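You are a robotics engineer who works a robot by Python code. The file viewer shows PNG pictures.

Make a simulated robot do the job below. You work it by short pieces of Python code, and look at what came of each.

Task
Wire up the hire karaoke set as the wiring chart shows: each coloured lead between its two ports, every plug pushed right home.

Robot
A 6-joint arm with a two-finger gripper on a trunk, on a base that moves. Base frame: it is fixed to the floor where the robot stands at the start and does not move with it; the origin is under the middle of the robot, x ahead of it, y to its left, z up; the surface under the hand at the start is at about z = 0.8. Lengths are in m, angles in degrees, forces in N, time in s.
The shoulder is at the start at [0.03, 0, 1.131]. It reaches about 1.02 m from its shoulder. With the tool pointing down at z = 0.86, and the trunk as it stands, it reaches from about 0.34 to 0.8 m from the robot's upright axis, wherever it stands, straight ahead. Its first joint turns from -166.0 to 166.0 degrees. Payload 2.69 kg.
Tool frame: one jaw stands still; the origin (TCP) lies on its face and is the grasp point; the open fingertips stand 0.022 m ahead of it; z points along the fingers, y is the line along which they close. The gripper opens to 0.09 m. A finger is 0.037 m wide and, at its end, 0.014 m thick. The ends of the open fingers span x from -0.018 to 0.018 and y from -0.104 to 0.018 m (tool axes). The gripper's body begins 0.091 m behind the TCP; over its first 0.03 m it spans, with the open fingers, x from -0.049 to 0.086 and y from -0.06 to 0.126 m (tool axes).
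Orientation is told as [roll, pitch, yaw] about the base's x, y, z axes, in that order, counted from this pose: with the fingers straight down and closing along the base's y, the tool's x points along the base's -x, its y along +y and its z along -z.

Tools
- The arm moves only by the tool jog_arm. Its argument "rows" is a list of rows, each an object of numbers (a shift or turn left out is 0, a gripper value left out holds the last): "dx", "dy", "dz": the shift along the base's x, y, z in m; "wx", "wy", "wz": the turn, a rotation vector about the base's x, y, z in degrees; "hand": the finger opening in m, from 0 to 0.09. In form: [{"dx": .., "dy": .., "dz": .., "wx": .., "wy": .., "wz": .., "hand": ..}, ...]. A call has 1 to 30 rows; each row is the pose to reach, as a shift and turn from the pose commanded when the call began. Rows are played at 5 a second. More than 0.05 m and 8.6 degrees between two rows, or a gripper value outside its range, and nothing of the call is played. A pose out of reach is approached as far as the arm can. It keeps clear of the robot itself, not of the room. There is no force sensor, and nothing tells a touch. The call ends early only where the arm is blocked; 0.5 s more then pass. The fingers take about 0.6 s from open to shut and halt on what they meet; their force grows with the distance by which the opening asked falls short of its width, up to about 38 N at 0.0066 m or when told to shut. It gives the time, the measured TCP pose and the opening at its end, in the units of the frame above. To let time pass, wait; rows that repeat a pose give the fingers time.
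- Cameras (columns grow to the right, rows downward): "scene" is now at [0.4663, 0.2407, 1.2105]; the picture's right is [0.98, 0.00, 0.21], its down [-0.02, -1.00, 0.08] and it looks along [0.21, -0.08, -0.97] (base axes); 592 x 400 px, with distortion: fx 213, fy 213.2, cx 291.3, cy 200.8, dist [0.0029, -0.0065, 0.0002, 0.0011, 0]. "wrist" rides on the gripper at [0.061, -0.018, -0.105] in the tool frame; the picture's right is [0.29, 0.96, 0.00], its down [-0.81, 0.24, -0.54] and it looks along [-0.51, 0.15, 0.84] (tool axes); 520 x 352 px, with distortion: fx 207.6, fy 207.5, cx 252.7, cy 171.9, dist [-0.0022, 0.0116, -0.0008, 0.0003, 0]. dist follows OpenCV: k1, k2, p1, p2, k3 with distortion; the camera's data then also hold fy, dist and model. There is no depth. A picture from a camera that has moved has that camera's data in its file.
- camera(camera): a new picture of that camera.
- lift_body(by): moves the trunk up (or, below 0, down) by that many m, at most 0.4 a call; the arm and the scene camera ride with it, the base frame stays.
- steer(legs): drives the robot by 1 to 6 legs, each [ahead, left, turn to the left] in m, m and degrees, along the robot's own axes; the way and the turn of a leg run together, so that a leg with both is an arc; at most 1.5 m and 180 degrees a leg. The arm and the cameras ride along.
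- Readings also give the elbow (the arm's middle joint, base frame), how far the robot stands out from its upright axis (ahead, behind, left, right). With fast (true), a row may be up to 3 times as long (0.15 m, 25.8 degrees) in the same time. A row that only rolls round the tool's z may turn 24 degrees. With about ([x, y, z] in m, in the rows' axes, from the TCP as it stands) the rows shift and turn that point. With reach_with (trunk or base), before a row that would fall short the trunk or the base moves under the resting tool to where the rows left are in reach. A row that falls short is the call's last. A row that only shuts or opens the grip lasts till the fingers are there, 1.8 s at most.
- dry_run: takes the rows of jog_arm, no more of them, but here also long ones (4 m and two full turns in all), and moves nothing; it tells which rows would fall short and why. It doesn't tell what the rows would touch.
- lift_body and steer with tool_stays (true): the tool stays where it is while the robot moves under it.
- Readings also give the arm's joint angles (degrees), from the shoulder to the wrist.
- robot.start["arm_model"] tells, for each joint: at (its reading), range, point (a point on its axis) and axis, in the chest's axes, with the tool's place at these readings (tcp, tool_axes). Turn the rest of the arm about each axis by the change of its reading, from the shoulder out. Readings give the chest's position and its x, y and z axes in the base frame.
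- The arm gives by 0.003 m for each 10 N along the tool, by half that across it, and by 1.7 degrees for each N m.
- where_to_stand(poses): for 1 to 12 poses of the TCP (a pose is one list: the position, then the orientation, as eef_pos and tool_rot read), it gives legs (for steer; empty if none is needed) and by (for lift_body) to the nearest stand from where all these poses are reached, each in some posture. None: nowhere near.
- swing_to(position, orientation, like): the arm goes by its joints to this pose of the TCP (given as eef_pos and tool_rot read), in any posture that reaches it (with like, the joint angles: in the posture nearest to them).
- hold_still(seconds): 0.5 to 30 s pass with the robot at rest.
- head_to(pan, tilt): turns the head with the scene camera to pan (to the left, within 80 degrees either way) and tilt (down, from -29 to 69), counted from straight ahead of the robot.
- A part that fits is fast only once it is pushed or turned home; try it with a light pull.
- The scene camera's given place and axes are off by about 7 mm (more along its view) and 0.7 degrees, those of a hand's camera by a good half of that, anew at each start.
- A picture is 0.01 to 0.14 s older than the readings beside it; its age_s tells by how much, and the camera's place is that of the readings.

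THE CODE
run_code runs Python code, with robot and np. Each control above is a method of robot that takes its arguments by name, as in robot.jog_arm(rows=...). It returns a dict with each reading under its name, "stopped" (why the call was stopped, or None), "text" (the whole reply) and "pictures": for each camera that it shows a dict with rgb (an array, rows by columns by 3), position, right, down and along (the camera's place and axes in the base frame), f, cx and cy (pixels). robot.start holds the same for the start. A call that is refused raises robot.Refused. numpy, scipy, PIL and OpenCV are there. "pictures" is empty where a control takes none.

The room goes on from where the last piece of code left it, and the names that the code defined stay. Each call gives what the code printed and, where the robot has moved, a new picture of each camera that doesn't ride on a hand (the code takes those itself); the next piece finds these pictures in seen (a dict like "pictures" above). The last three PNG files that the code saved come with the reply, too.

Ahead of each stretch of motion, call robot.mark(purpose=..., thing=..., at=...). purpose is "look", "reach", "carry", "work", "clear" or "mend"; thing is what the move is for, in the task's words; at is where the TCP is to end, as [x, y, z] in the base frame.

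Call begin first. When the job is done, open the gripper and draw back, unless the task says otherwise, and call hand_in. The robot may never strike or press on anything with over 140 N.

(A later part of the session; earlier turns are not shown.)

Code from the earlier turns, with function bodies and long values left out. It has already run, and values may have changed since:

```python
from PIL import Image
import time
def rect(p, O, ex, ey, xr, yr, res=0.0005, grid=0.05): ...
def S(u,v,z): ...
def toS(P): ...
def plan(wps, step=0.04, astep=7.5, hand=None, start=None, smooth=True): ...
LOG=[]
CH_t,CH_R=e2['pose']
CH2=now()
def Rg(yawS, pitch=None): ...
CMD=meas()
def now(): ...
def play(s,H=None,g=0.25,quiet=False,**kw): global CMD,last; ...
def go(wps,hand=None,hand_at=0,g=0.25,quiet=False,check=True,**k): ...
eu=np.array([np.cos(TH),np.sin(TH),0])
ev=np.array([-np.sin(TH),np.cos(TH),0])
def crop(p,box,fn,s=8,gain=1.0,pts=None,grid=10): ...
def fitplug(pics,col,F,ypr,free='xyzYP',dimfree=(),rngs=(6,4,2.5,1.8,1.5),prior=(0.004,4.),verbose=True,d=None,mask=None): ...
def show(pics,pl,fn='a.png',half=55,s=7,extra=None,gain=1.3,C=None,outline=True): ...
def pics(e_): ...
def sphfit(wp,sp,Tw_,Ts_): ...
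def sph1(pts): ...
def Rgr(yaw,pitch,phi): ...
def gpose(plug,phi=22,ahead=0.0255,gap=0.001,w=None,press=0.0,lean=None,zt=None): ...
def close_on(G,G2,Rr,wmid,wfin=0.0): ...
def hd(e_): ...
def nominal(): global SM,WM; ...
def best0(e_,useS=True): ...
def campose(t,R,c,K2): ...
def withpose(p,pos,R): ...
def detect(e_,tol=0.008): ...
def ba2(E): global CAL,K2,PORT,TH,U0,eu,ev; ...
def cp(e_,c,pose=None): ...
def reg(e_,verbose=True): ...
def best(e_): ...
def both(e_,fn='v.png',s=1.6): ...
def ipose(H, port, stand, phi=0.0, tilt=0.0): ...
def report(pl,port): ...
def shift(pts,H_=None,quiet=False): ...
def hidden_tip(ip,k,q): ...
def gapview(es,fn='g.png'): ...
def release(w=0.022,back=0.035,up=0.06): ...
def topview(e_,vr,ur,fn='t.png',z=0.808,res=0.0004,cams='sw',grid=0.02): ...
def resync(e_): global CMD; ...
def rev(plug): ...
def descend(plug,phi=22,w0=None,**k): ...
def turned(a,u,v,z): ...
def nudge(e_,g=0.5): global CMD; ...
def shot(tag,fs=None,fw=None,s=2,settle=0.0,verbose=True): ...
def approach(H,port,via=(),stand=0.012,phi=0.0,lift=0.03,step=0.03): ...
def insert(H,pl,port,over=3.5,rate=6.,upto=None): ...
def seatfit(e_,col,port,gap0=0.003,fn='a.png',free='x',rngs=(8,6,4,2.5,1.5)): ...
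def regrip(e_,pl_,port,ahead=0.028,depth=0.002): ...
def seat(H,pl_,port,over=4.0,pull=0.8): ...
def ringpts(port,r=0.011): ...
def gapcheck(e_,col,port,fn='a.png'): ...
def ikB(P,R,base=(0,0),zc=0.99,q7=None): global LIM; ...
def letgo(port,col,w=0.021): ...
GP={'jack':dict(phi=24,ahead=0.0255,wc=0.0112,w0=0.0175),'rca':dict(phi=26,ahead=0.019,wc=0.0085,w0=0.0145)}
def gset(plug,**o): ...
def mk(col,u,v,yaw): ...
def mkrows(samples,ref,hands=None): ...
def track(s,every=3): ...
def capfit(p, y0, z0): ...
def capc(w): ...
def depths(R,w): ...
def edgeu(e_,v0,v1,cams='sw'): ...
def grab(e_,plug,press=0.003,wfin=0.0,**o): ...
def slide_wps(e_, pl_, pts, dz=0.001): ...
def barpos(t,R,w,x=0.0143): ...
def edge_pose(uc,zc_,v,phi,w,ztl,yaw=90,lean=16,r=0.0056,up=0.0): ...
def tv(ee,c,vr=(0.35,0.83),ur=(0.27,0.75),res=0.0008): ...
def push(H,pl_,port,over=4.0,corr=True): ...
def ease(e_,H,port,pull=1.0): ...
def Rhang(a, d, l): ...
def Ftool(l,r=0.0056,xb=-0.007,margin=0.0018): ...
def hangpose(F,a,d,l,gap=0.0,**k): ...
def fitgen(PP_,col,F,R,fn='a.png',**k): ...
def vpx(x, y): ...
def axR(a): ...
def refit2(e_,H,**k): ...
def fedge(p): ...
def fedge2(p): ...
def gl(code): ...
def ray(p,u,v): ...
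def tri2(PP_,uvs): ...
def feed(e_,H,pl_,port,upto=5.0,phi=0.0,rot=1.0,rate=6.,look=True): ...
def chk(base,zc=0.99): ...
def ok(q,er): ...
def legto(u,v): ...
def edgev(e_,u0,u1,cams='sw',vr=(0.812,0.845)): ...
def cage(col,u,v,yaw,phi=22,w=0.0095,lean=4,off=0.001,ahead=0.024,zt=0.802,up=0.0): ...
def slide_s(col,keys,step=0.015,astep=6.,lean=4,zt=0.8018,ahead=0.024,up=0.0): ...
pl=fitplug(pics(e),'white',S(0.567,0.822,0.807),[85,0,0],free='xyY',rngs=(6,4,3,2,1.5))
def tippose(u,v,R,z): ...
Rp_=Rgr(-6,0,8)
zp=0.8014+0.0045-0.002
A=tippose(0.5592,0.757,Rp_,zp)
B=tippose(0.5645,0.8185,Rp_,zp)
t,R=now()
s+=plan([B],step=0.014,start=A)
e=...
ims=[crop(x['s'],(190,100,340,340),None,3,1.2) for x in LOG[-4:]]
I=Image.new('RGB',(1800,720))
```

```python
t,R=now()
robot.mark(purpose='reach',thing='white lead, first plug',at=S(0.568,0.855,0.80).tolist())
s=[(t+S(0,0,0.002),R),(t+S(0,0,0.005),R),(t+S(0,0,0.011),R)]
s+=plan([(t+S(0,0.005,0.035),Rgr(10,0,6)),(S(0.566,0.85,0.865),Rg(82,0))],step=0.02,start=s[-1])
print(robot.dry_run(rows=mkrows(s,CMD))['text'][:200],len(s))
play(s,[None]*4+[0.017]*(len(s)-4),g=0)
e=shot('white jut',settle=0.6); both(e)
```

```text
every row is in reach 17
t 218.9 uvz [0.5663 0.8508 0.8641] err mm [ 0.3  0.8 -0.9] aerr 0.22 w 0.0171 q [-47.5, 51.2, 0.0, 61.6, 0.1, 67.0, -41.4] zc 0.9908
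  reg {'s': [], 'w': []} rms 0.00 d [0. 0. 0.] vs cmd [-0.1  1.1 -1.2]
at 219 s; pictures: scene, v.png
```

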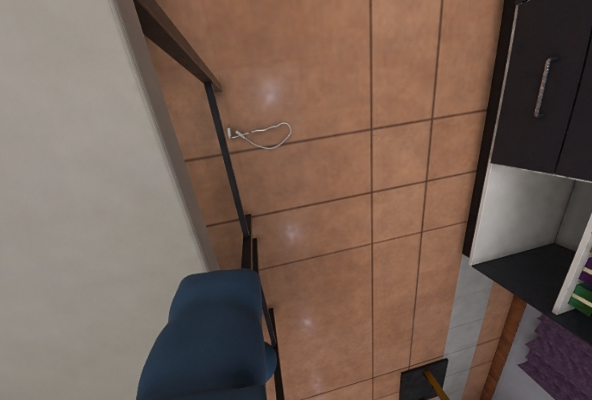

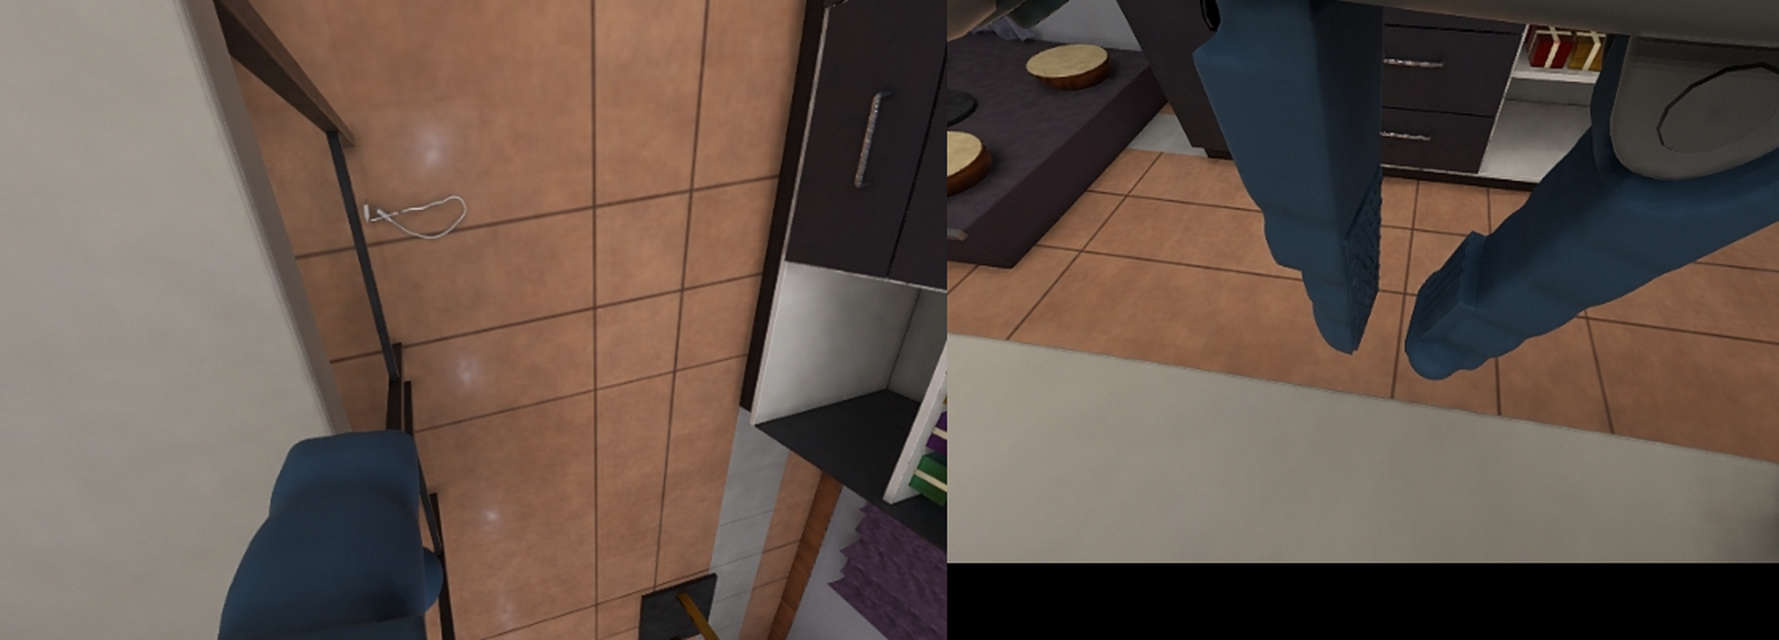

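```python
import json
print(json.dumps(robot.start['arm_model'],default=lambda o:np.round(o,4).tolist()))
print(robot.start['text'])
p=cp(e,'s'); crop(p,(200,95,310,175),'a.png',12,1.2)
rect(p,[0,0,0.004],ev,eu,(1.25,0.7),(0.85,0.35),0.0007,0.05).save('t.png')
```

```text
{"at": [-17.85, 6.57, 0.0, 112.14, -0.03, 61.24, 17.86], "range": [[-164.0, 164.0], [-84.0, 118.0], [0.0, 0.0], [2.0, 147.0], [-164.0, 164.0], [-115.0, 115.0], [-172.0, 172.0]], "point": [[0.028, -0.0005, -0.1724], [0.0277, -0.0006, 0.0007], [0.0407, 0.0036, 0.1216], [0.1084, 0.0255, 0.3993], [0.2265, 0.0635, 0.3767], [0.4393, 0.132, 0.2549], [0.4396, 0.132, 0.1849]], "axis": [[0.0021, 0.0005, -1.0], [-0.3065, 0.9519, -0.0001], [0.0, 0.0, 0.0], [-0.3065, 0.9519, -0.0001], [0.8359, 0.2691, -0.4784], [-0.3068, 0.9518, -0.0006], [0.0032, 0.0004, -1.0]], "slides": [false, false, false, false, false, false, false], "tcp": [0.4401, 0.1321, 0.0169], "tool_axes": [[-1.0, 0.0, -0.0032], [0.0, 1.0, 0.0004], [0.0032, 0.0004, -1.0]]}
clock: 0.0
eef_pos: [0.4442, 0.1333, 1.1445]
tool_rot: [0.0, 0.0, 0.1]
width: 0.0899
joint angles: [-17.8, 6.6, 0.0, 112.1, 0.0, 61.2, 17.9]
elbow: [0.1116, 0.0262, 1.5307]
trunk travel left (down, up): [-0.2, 0.34]
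robot x, y, heading: [-0.0013, 0.0019, 0.1]
stands out: [0.507, 0.27, 0.27, 0.27]
chest position: [0.0021, 0.0004, 1.1313]
chest axes: [[1.0, 0.0, -0.0021], [0.0, 1.0, -0.0005], [0.0021, 0.0005, 1.0]]
head pan, tilt: [-12.4, 4.4]
at 219 s; pictures: a.png, t.png
```

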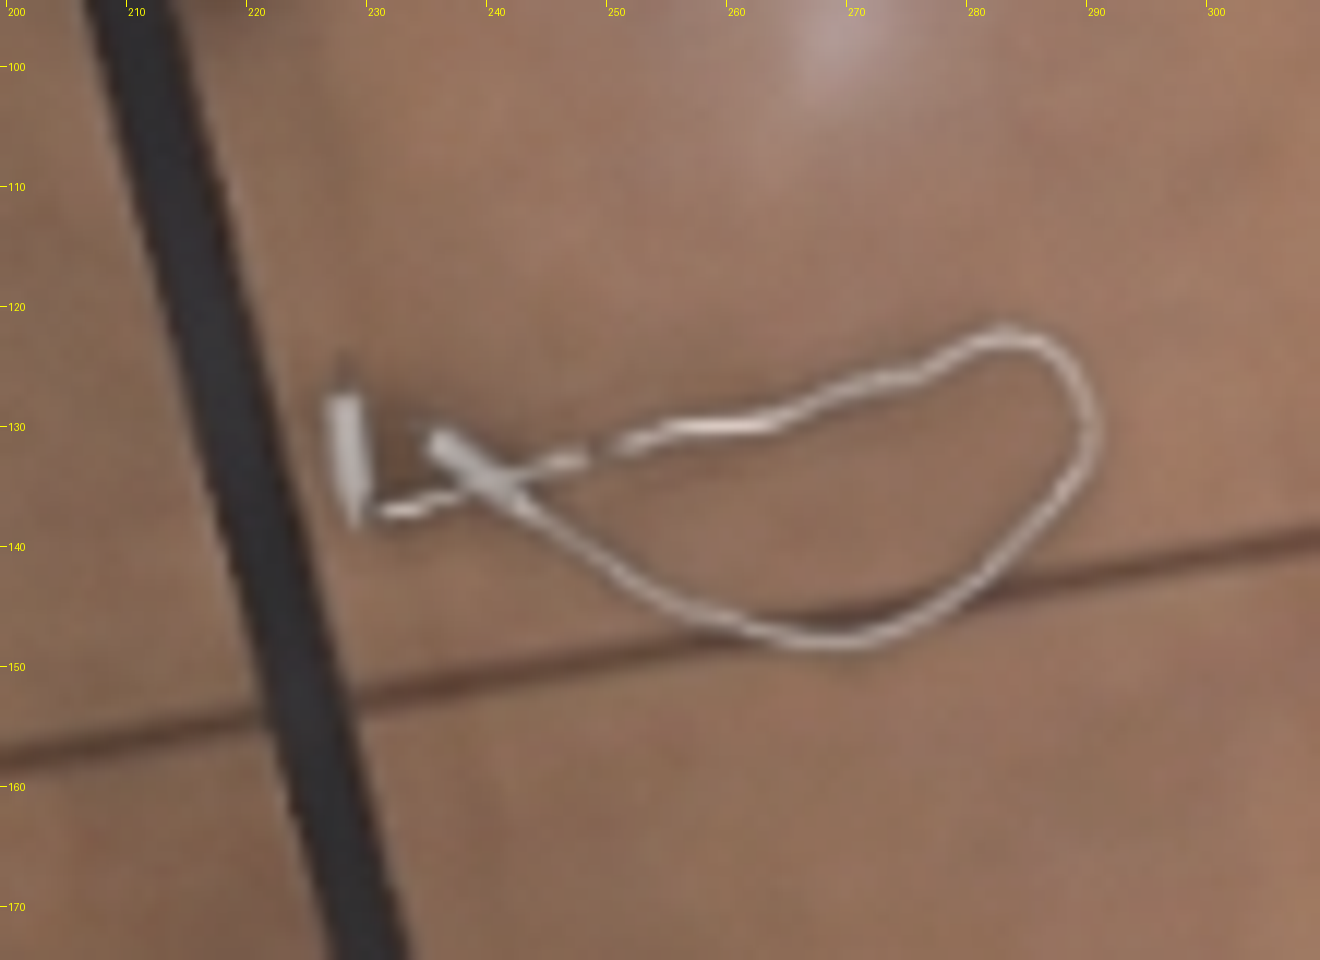

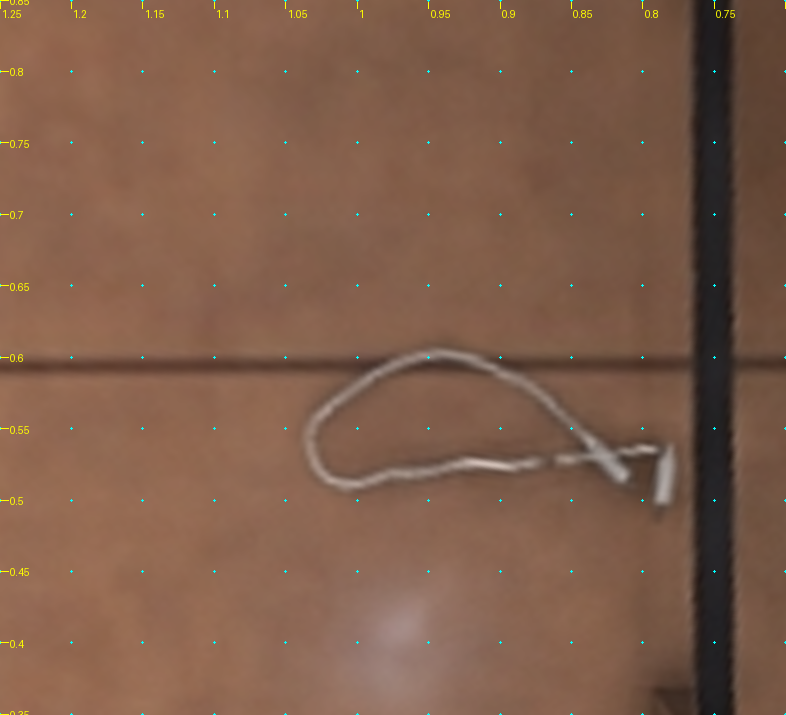

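```python
print([(i,x['tag']) for i,x in enumerate(LOG[:8])])
ims=[]
for i,c in [(0,'w'),(1,'w'),(3,'w'),(4,'w'),(5,'w'),(6,'w')]:
    im=Image.fromarray(LOG[i][c]['rgb']).rotate(180).resize((780,528),Image.LANCZOS); ims.append(im)
I=Image.new('RGB',(2340,1056))
for i,m in enumerate(ims): I.paste(m,(780*(i%3),528*(i//3)))
I.save('g.png')
ims=[Image.fromarray(robot.start['pictures'][c]['rgb']) for c in robot.start['pictures']]
I=Image.new('RGB',(sum(m.width for m in ims),400)); x=0
for m in ims: I.paste(m,(x,0)); x+=m.width
I.resize((I.width*2,800),Image.LANCZOS).save('a.png')
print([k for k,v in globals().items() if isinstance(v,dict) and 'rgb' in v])
```

```text
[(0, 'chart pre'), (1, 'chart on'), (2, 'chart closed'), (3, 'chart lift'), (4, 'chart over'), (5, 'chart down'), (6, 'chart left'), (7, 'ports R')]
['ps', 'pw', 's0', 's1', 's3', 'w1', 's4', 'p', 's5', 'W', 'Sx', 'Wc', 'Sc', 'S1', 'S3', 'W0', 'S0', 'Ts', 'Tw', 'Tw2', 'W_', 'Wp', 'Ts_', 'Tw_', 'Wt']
at 219 s; pictures: none, as the robot has not moved
```

View /tmp/g.png

```text
The path /tmp/g.png does not exist. Please provide a valid path.
```

```python
import os; print(os.getcwd())
Image.open('g.png').resize((1950,880)).save('g2.png'); Image.open('a.png').resize((1800,648)).save('a2.png')
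```

```text
/workdir/runs/start0
at 219 s; pictures: g2.png, a2.png
```

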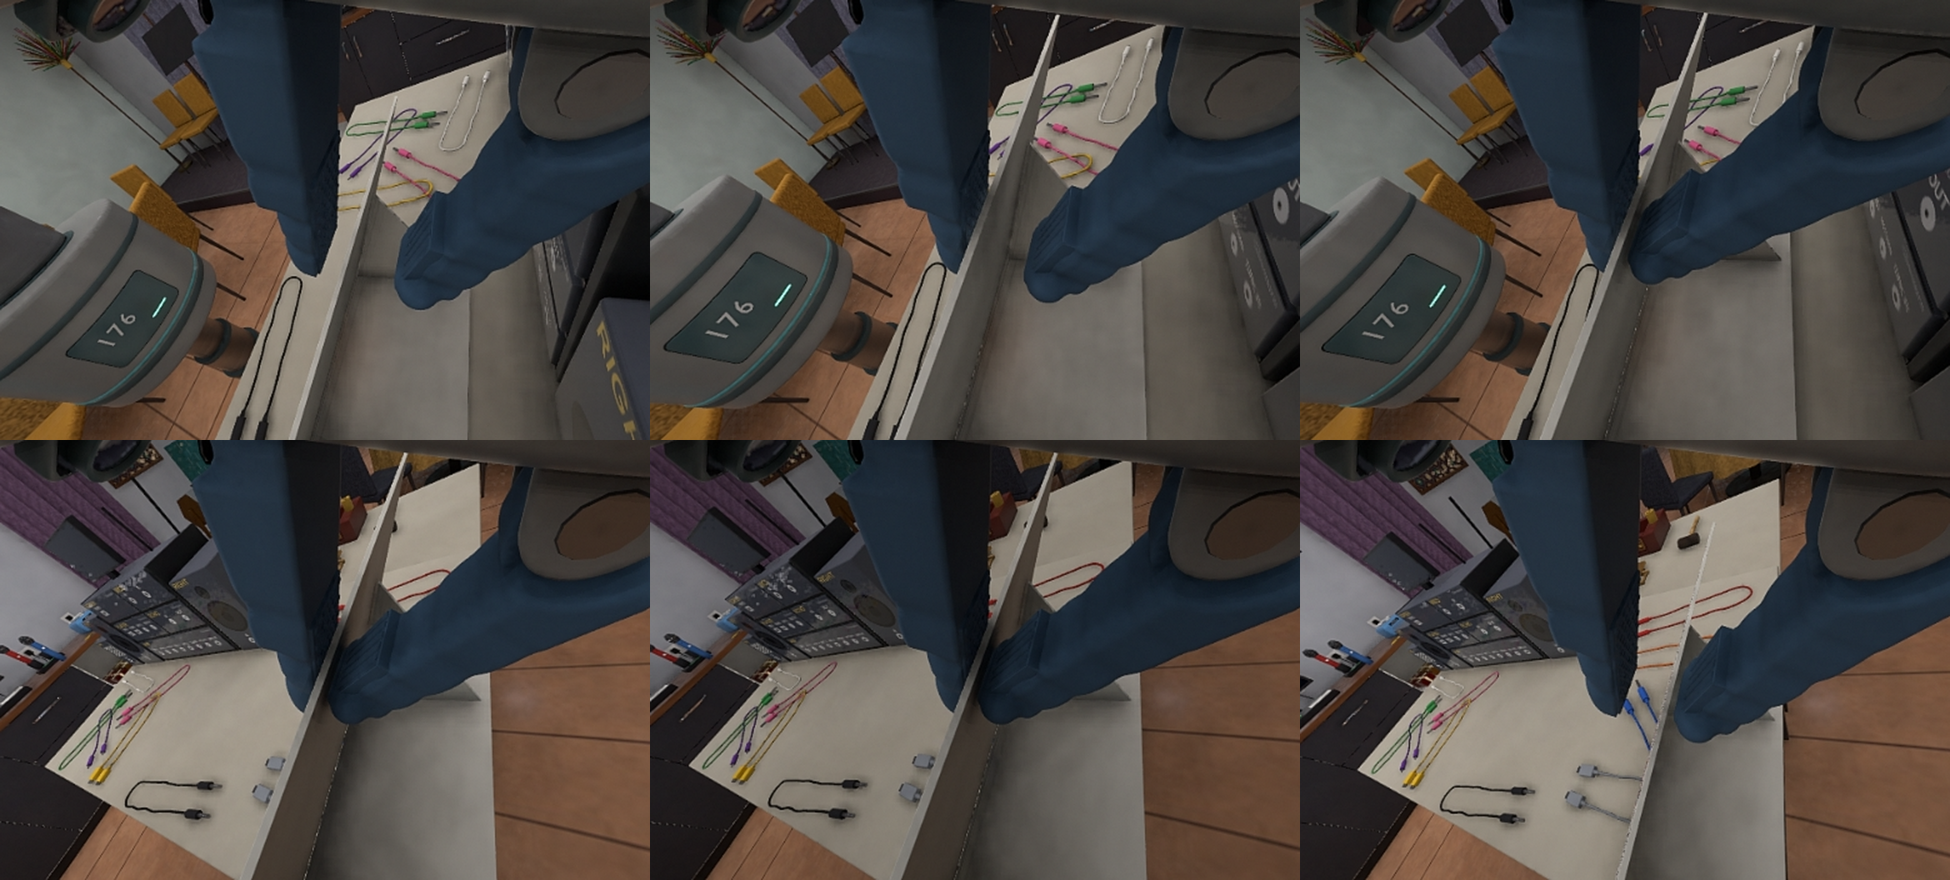

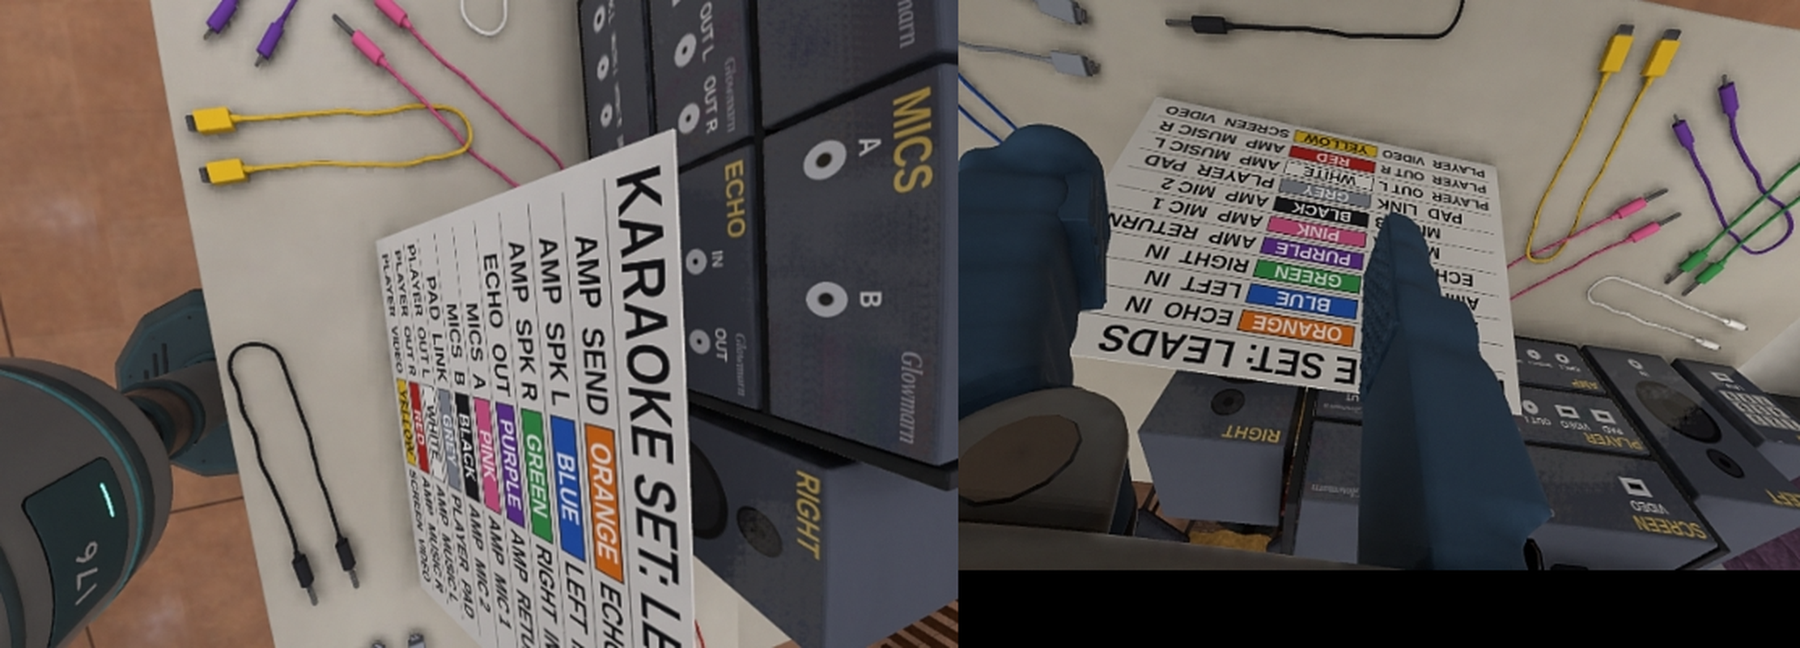

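```python
a1=crop(LOG[1]['w'],(100,0,300,260),None,4,1.4,grid=20).rotate(180); a2=crop(LOG[0]['w'],(100,0,300,260),None,4,1.4,grid=20).rotate(180)
I=Image.new('RGB',(1600,1040)); I.paste(a1,(0,0)); I.paste(a2,(800,0)); I.save('g.png')
ims=[rect(cp(LOG[i],'w'),[0,0,0.804],ev,eu,(0.35,-0.1),(0.76,0.42),0.0007,0.05) for i in (0,1,2)]
I=Image.new('RGB',(sum(m.width for m in ims),ims[0].height)); x=0
for m in ims: I.paste(m,(x,0)); x+=m.width
I.save('t.png')
a1=crop(LOG[6]['s'],(0,50,592,220),None,3,1.0,grid=20); a1.save('a.png')
print(toS(CH_t),CH_R,CH2)
```

```text
[0.6128 0.0376 1.0509] [[ 0.108  -0.862  -0.4952]
 [-0.9941 -0.0919 -0.0568]
 [ 0.0035  0.4985 -0.8669]] (array([ 0.5074, -0.4628,  1.058 ]), array([[-0.9943, -0.088 , -0.0602],
       [-0.1063,  0.8642,  0.4918],
       [ 0.0087,  0.4954, -0.8686]]))
at 219 s; pictures: g.png, t.png, a.png
```

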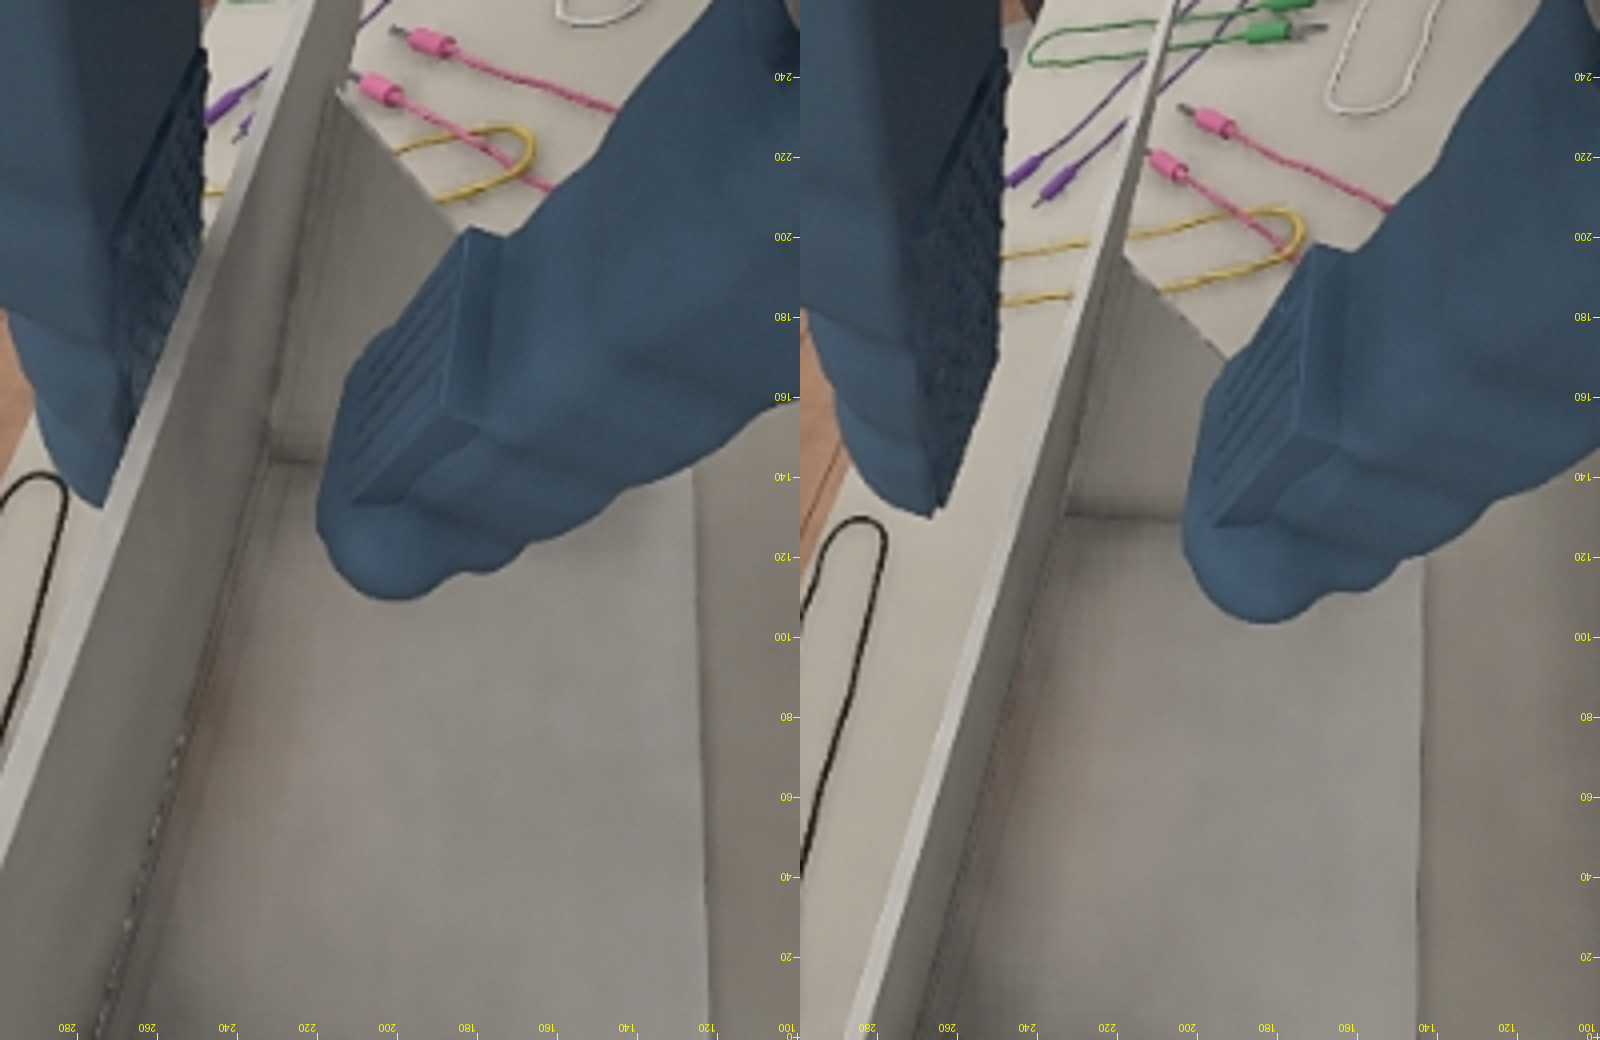

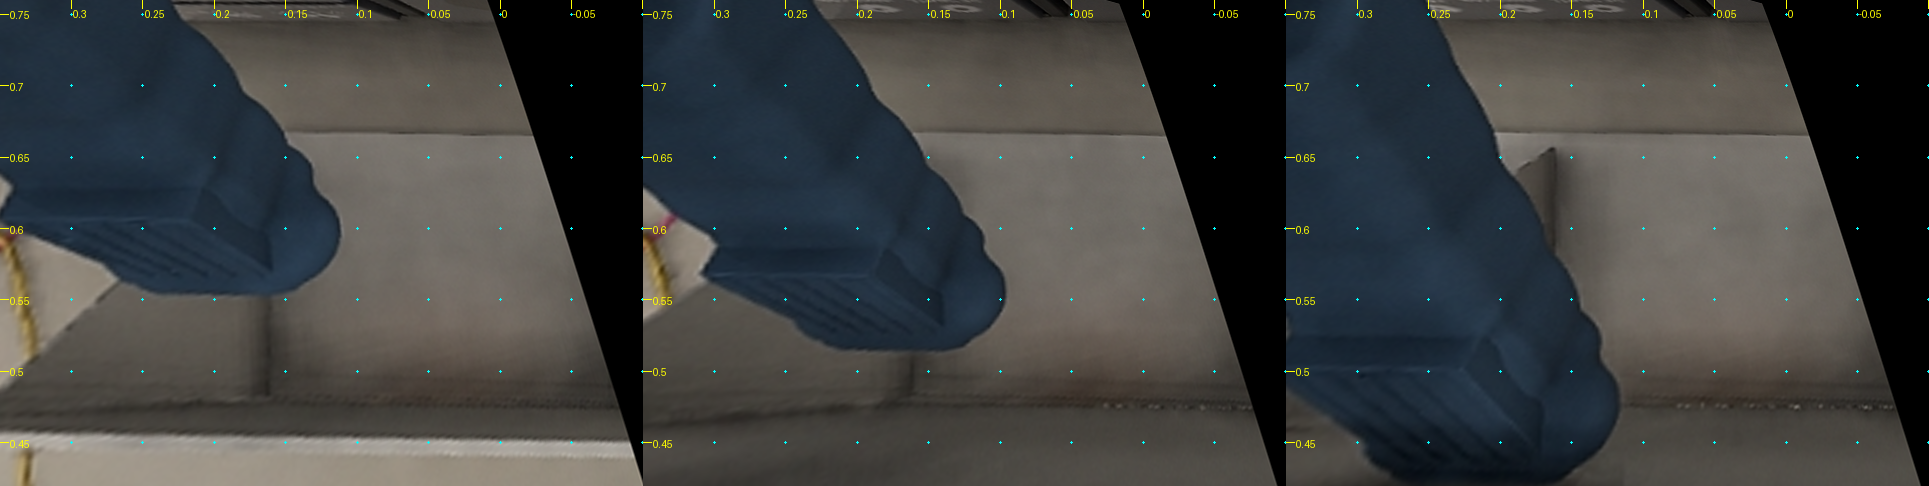

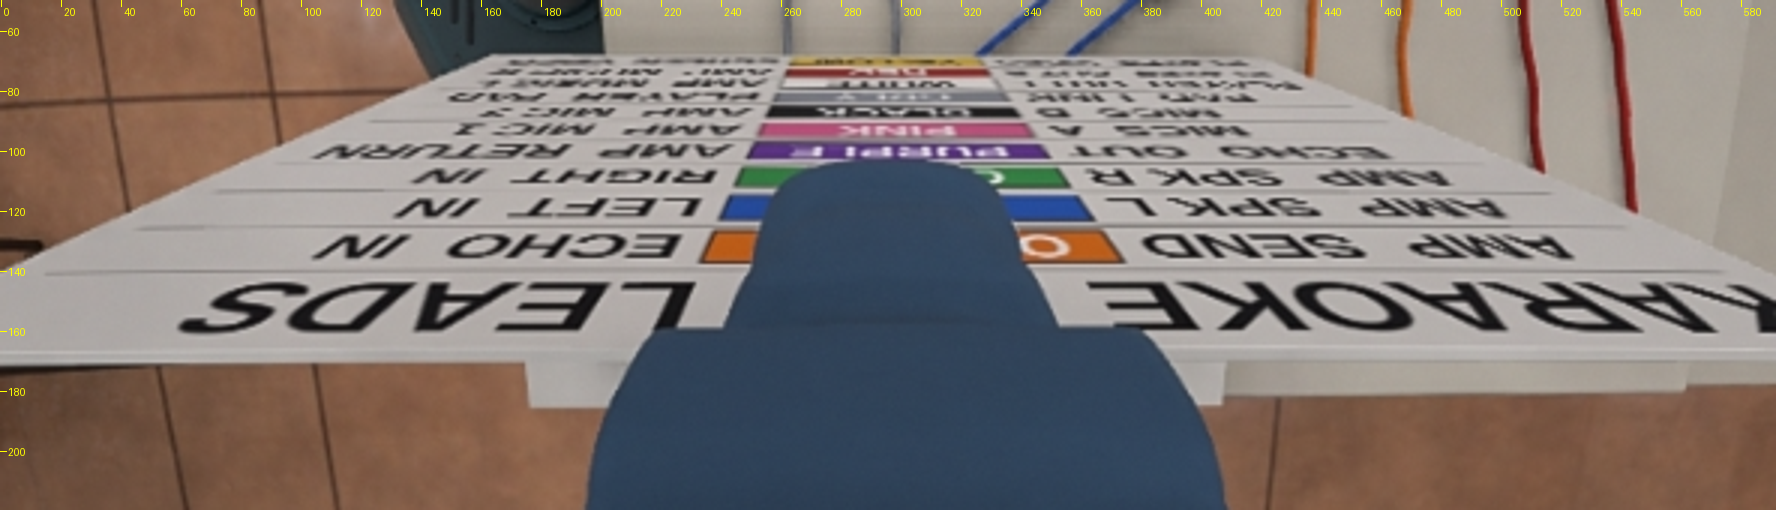

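```python
GP['jack'].update(lean=14.5)
def hover(col,u,v,yaw,via=(),h=0.035,step=0.04,w=None,**o):
    p0=mk(col,u,v,yaw); G,G2,Rr,ax,g=gset(p0,**o)
    robot.mark(purpose='reach',thing=col+' lead, plug',at=G2.tolist())
    go([(a,Rr if b is None else b) for a,b in via]+[(G+ax*(h+0.04),Rr),(G+ax*h,Rr)],hand=w or g['w0'],step=step,g=0)
    e_=shot(col+' hover',settle=0.3); both(e_)
    p_=fitplug(pics(e_),col,p0['F'],p0['ypr'],free='xyzY',rngs=(10,7,5,3,2,1.5),prior=(0.006,5.)); show(pics(e_),p_,half=55,s=7); return e_,p_
e,pl=hover('pink',0.512,0.502,137,via=[(S(0.56,0.75,0.93),Rgr(100,6,8))])
```

```text
t 221.6 uvz [0.5394 0.4944 0.859 ] err mm [-1.  -0.7 -2. ] aerr 0.40 w 0.0171 q [-18.8, 42.3, 0.0, 84.3, -0.9, 81.1, -121.5] zc 0.9908
  reg {'s': [], 'w': []} rms 0.00 d [0. 0. 0.] vs cmd [-0.5 -0.2 -1.2]
pink F [0.513  0.4968 0.8078] ypr [137.3   0.    0. ] tip [0.491  0.5171 0.8078] {} n [(80, 88), (93, 42)] med 0.17
at 222 s; pictures: scene, v.png, a.png
```

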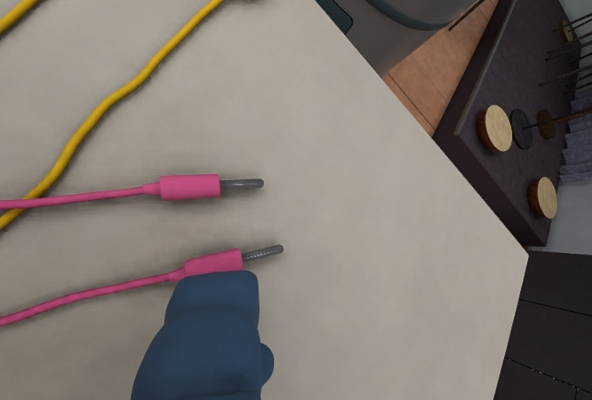

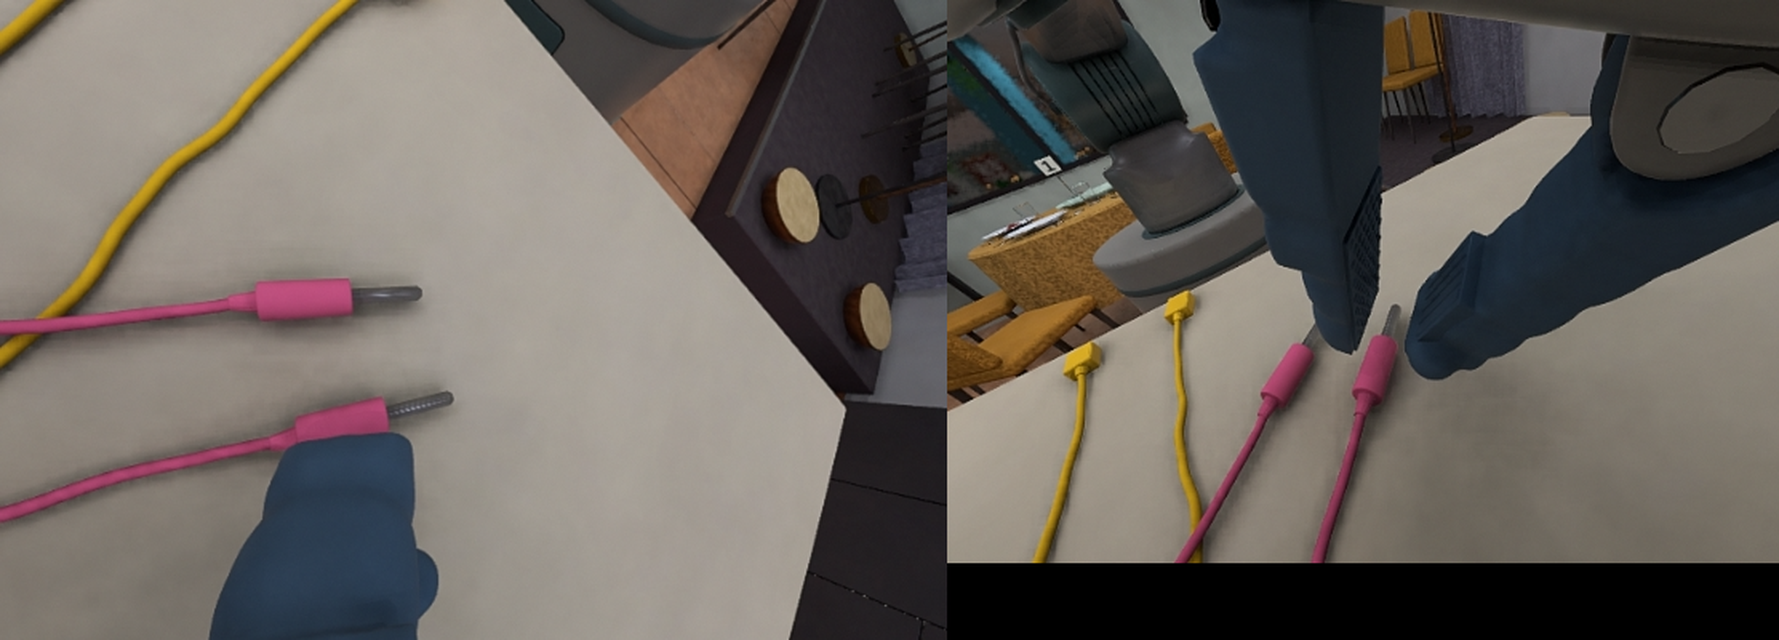

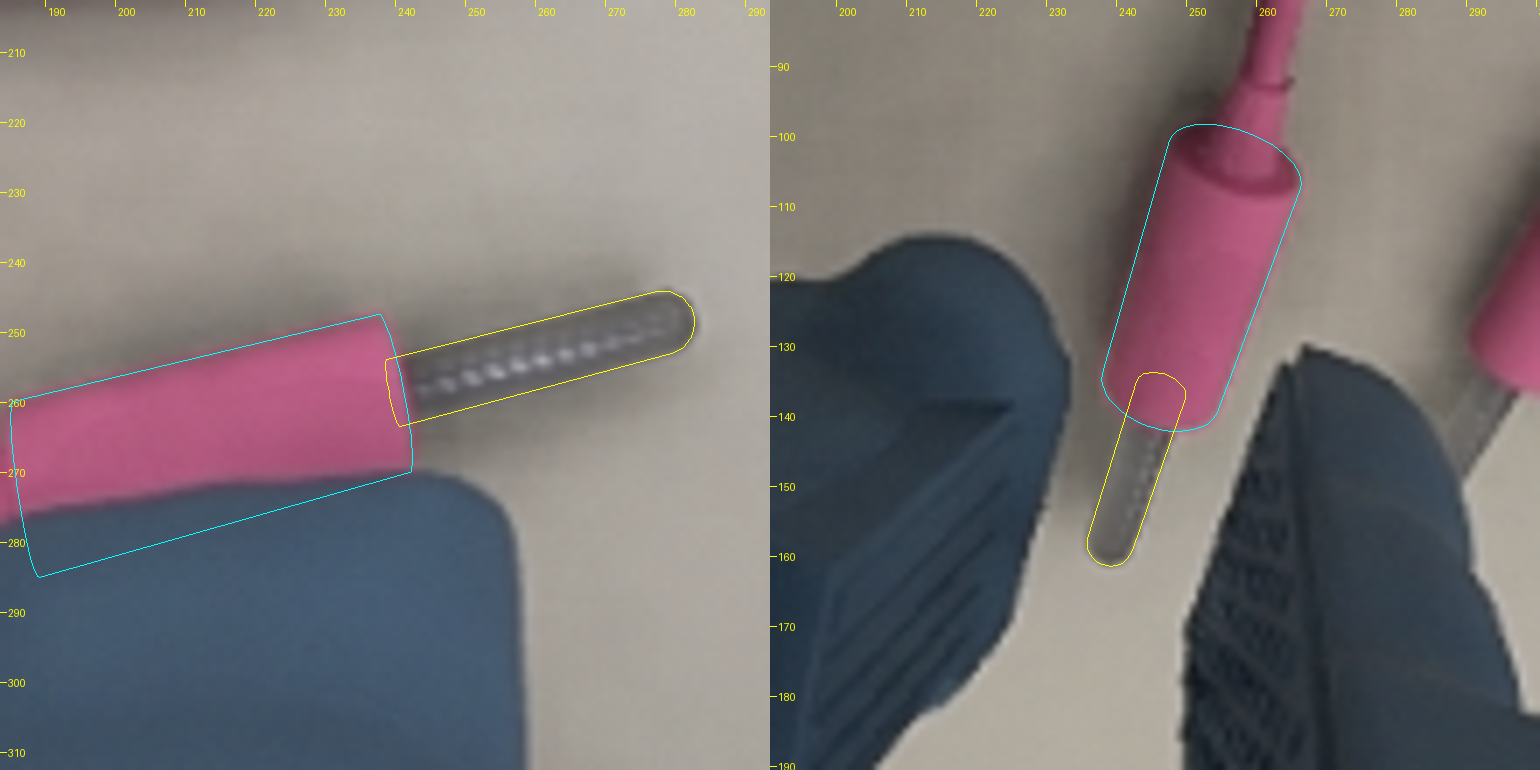

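```python
e,H,pl=grab(e,pl,press=0.003)
both(e)
```

```text
t 223.8 uvz [0.5315 0.4811 0.8257] err mm [-0.2  1.6  4.2] aerr 0.40 w 0.0107 q [-17.9, 43.6, 0.0, 88.1, -1.9, 75.5, -122.3] zc 0.9905
  reg {'s': [], 'w': []} rms 0.00 d [0. 0. 0.] vs cmd [-0.3  1.5  3.2]
pink F [0.5136 0.498  0.8084] ypr [136.3  -0.3   0. ] tip [0.4919 0.5187 0.8082] {} n [(32, 84), (50, 40)] med 0.14
  in tool F [-20.2  -6.9  20.3] lean 14.0 side -1.2
  rear [ 9.8 -6.3 12.8] G2 z 0.8245 tcp z 0.8247
at 224 s; pictures: scene, a.png, v.png
```

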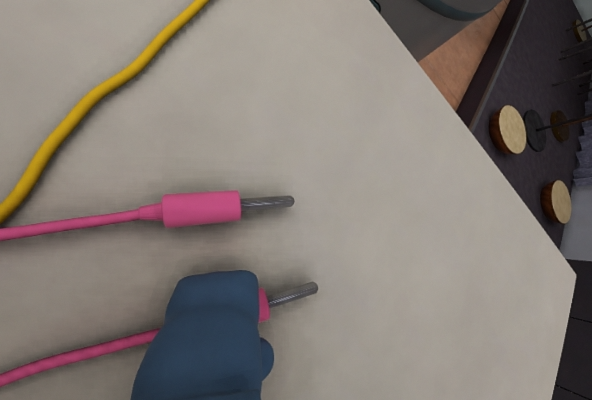

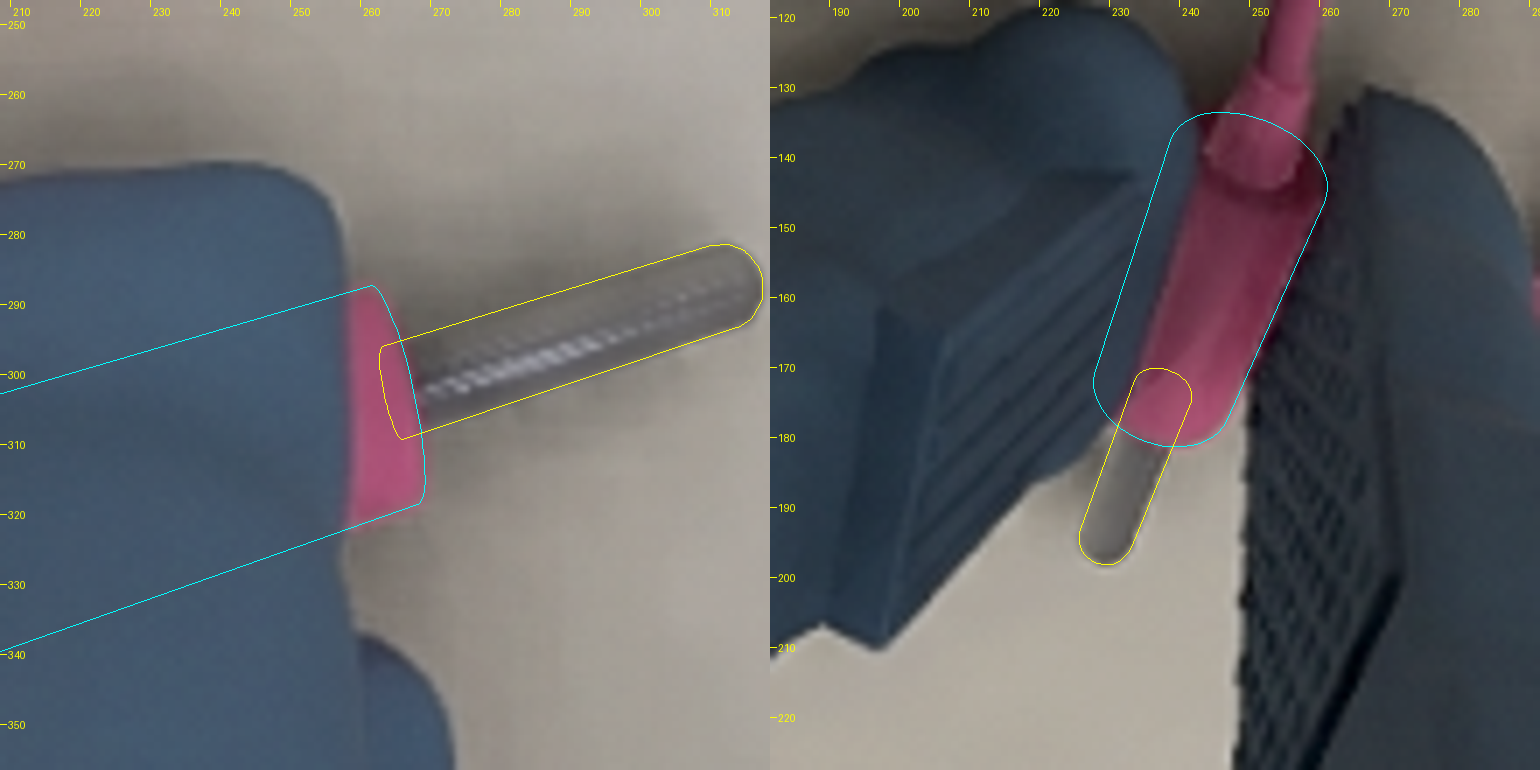

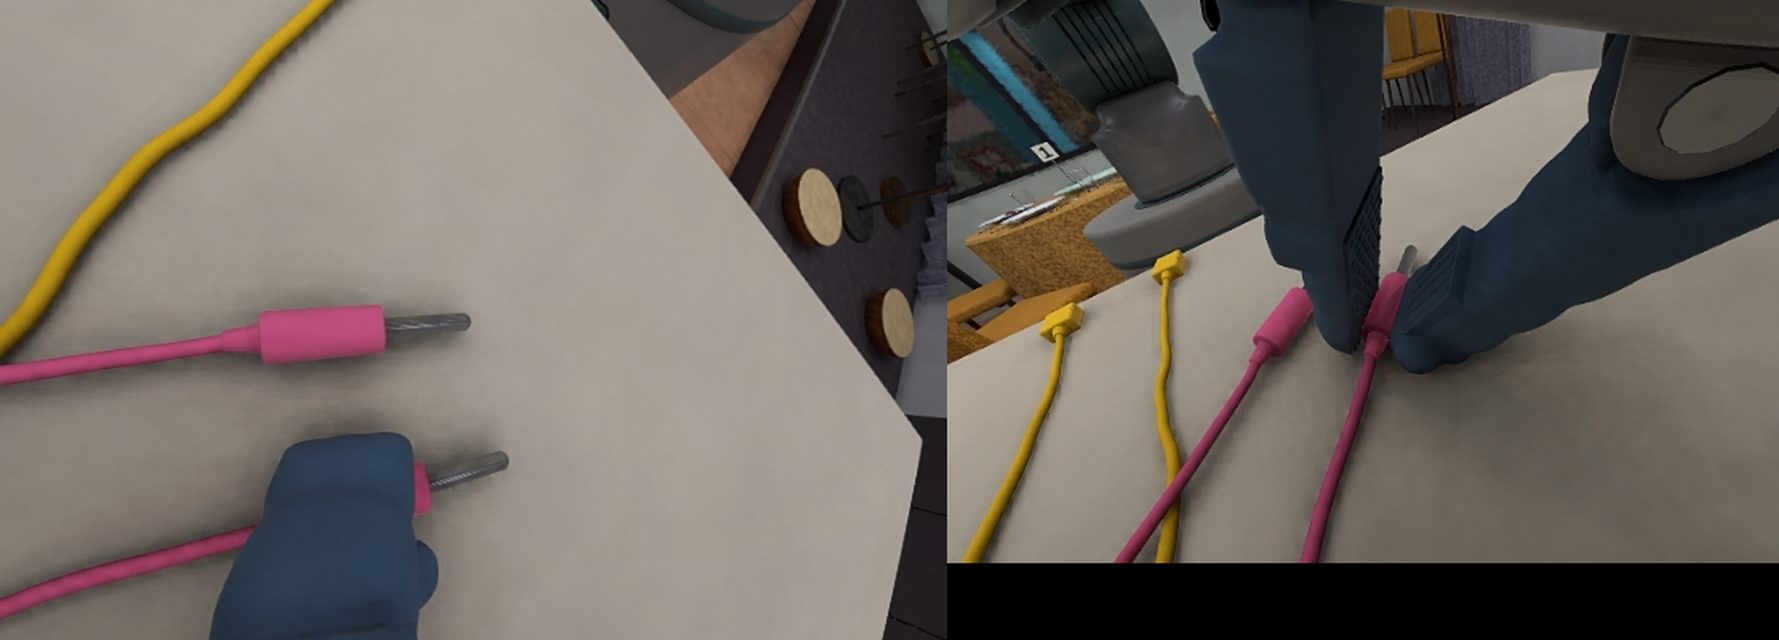

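```python
t,R=now()
robot.mark(purpose='carry',thing='pink lead to AMP MIC 1',at=ipose(H,'MIC1',0.012)[0].tolist())
wps=[(t+S(0,0,0.04),R),(S(0.58,0.42,0.97),Rgr(125,14,10)),(S(0.62,0.30,1.13),Rg(105,14)),(S(0.60,0.26,1.25),Rg(90,14))]
s=plan(wps,step=0.028); track(s,4)
go(wps,step=0.028,g=0)
e=shot('pink1 high',settle=0.4); both(e)
topview(e,(0.6,0.1),(0.76,0.25),res=0.0006,grid=0.05)
```

```text
0 [0.532 0.48  0.836] [ -18.   43.    0.   87.   -2.   77. -122.] 0.0
4 [0.562 0.442 0.929] [ -11.   35.    0.   84.    3.   81. -124.] 0.0
8 [0.591 0.386 1.016] [  -3.   31.    0.   76.    8.   86. -124.] 0.0
12 [0.613 0.322 1.101] [   5.   30.    0.   64.   11.   94. -120.] 0.0
16 [0.609 0.278 1.197] [  10.   32.    0.   47.   13.  106. -110.] 0.0
19 [0.6  0.26 1.25] [  12.   34.    0.   34.   15.  115. -102.] 0.013
Traceback (most recent call last):
  File "code134", line 5, in <module>
    go(wps,step=0.028,g=0)
    ~~^^^^^^^^^^^^^^^^^^^^
  File "code21", line 25, in go
    if 'would fall short' in tx: raise RuntimeError(tx)
                                 ^^^^^^^^^^^^^^^^^^^^^^
RuntimeError: would fall short: row 18, 19, 20 (row 18: the arm would meet the robot's body; short by 0.02 m and 2.0 degrees; the last pose is in reach with the trunk moved by 0.1 m; with reach_with the robot looks for a place from which the rows are in reach)
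at 224 s; pictures: scene
```

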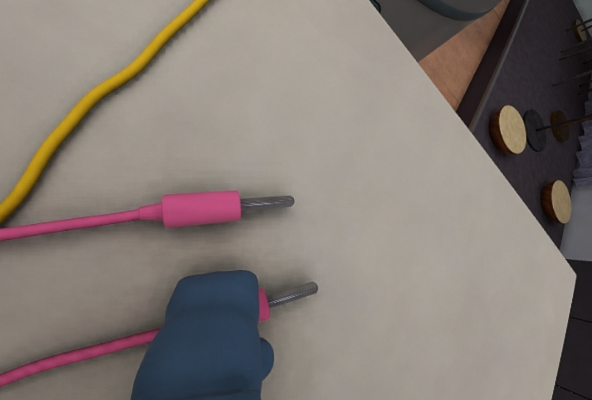

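```python
wps=[(t+S(0,0,0.04),R),(S(0.58,0.42,0.97),Rgr(118,14,5)),(S(0.62,0.31,1.13),Rgr(85,18,-12)),(S(0.61,0.27,1.26),Rgr(60,24,-18))]
s=plan(wps,step=0.028); track(s,4)
go(wps,step=0.028,g=0)
e=shot('pink1 high',settle=0.4); both(e)
topview(e,(0.6,0.1),(0.76,0.25),res=0.0006,grid=0.05)
```

```text
0 [0.532 0.48  0.836] [ -18.   43.    0.   87.   -2.   77. -122.] 0.0
4 [0.562 0.442 0.93 ] [ -10.   33.    0.   86.    5.   77. -122.] 0.0
8 [0.592 0.387 1.018] [  -1.   26.    0.   84.   13.   76. -118.] 0.0
12 [0.614 0.326 1.106] [   7.   21.    0.   79.   19.   76. -109.] 0.0
16 [0.614 0.287 1.206] [ 12.  16.   0.  73.  22.  76. -94.] 0.0
19 [0.61 0.27 1.26] [ 13.  14.   0.  68.  21.  77. -85.] 0.0
t 228.9 uvz [0.6081 0.2703 1.2578] err mm [-1.9  0.3 -2.2] aerr 0.37 w 0.0107 q [13.1, 13.1, 0.0, 69.2, 20.8, 76.6, -84.7] zc 0.9897
  reg {'s': ['SEND', 'MIC2', 'MIC1', 'MUSR', 'MUSL', 'SPKL', 'LIN', 'EIN', 'OUTR', 'OUTL', 'PVID', 'PPAD', 'MICB', 'MICA', 'SVID', 'LINK'], 'w': ['MIC1', 'OUTR', 'OUTL', 'MICA']} rms 0.14 d [ 0.4 -0.2  0.1] vs cmd [-1.1  0.3 -2.5]
at 229 s; pictures: scene, v.png, t.png
```

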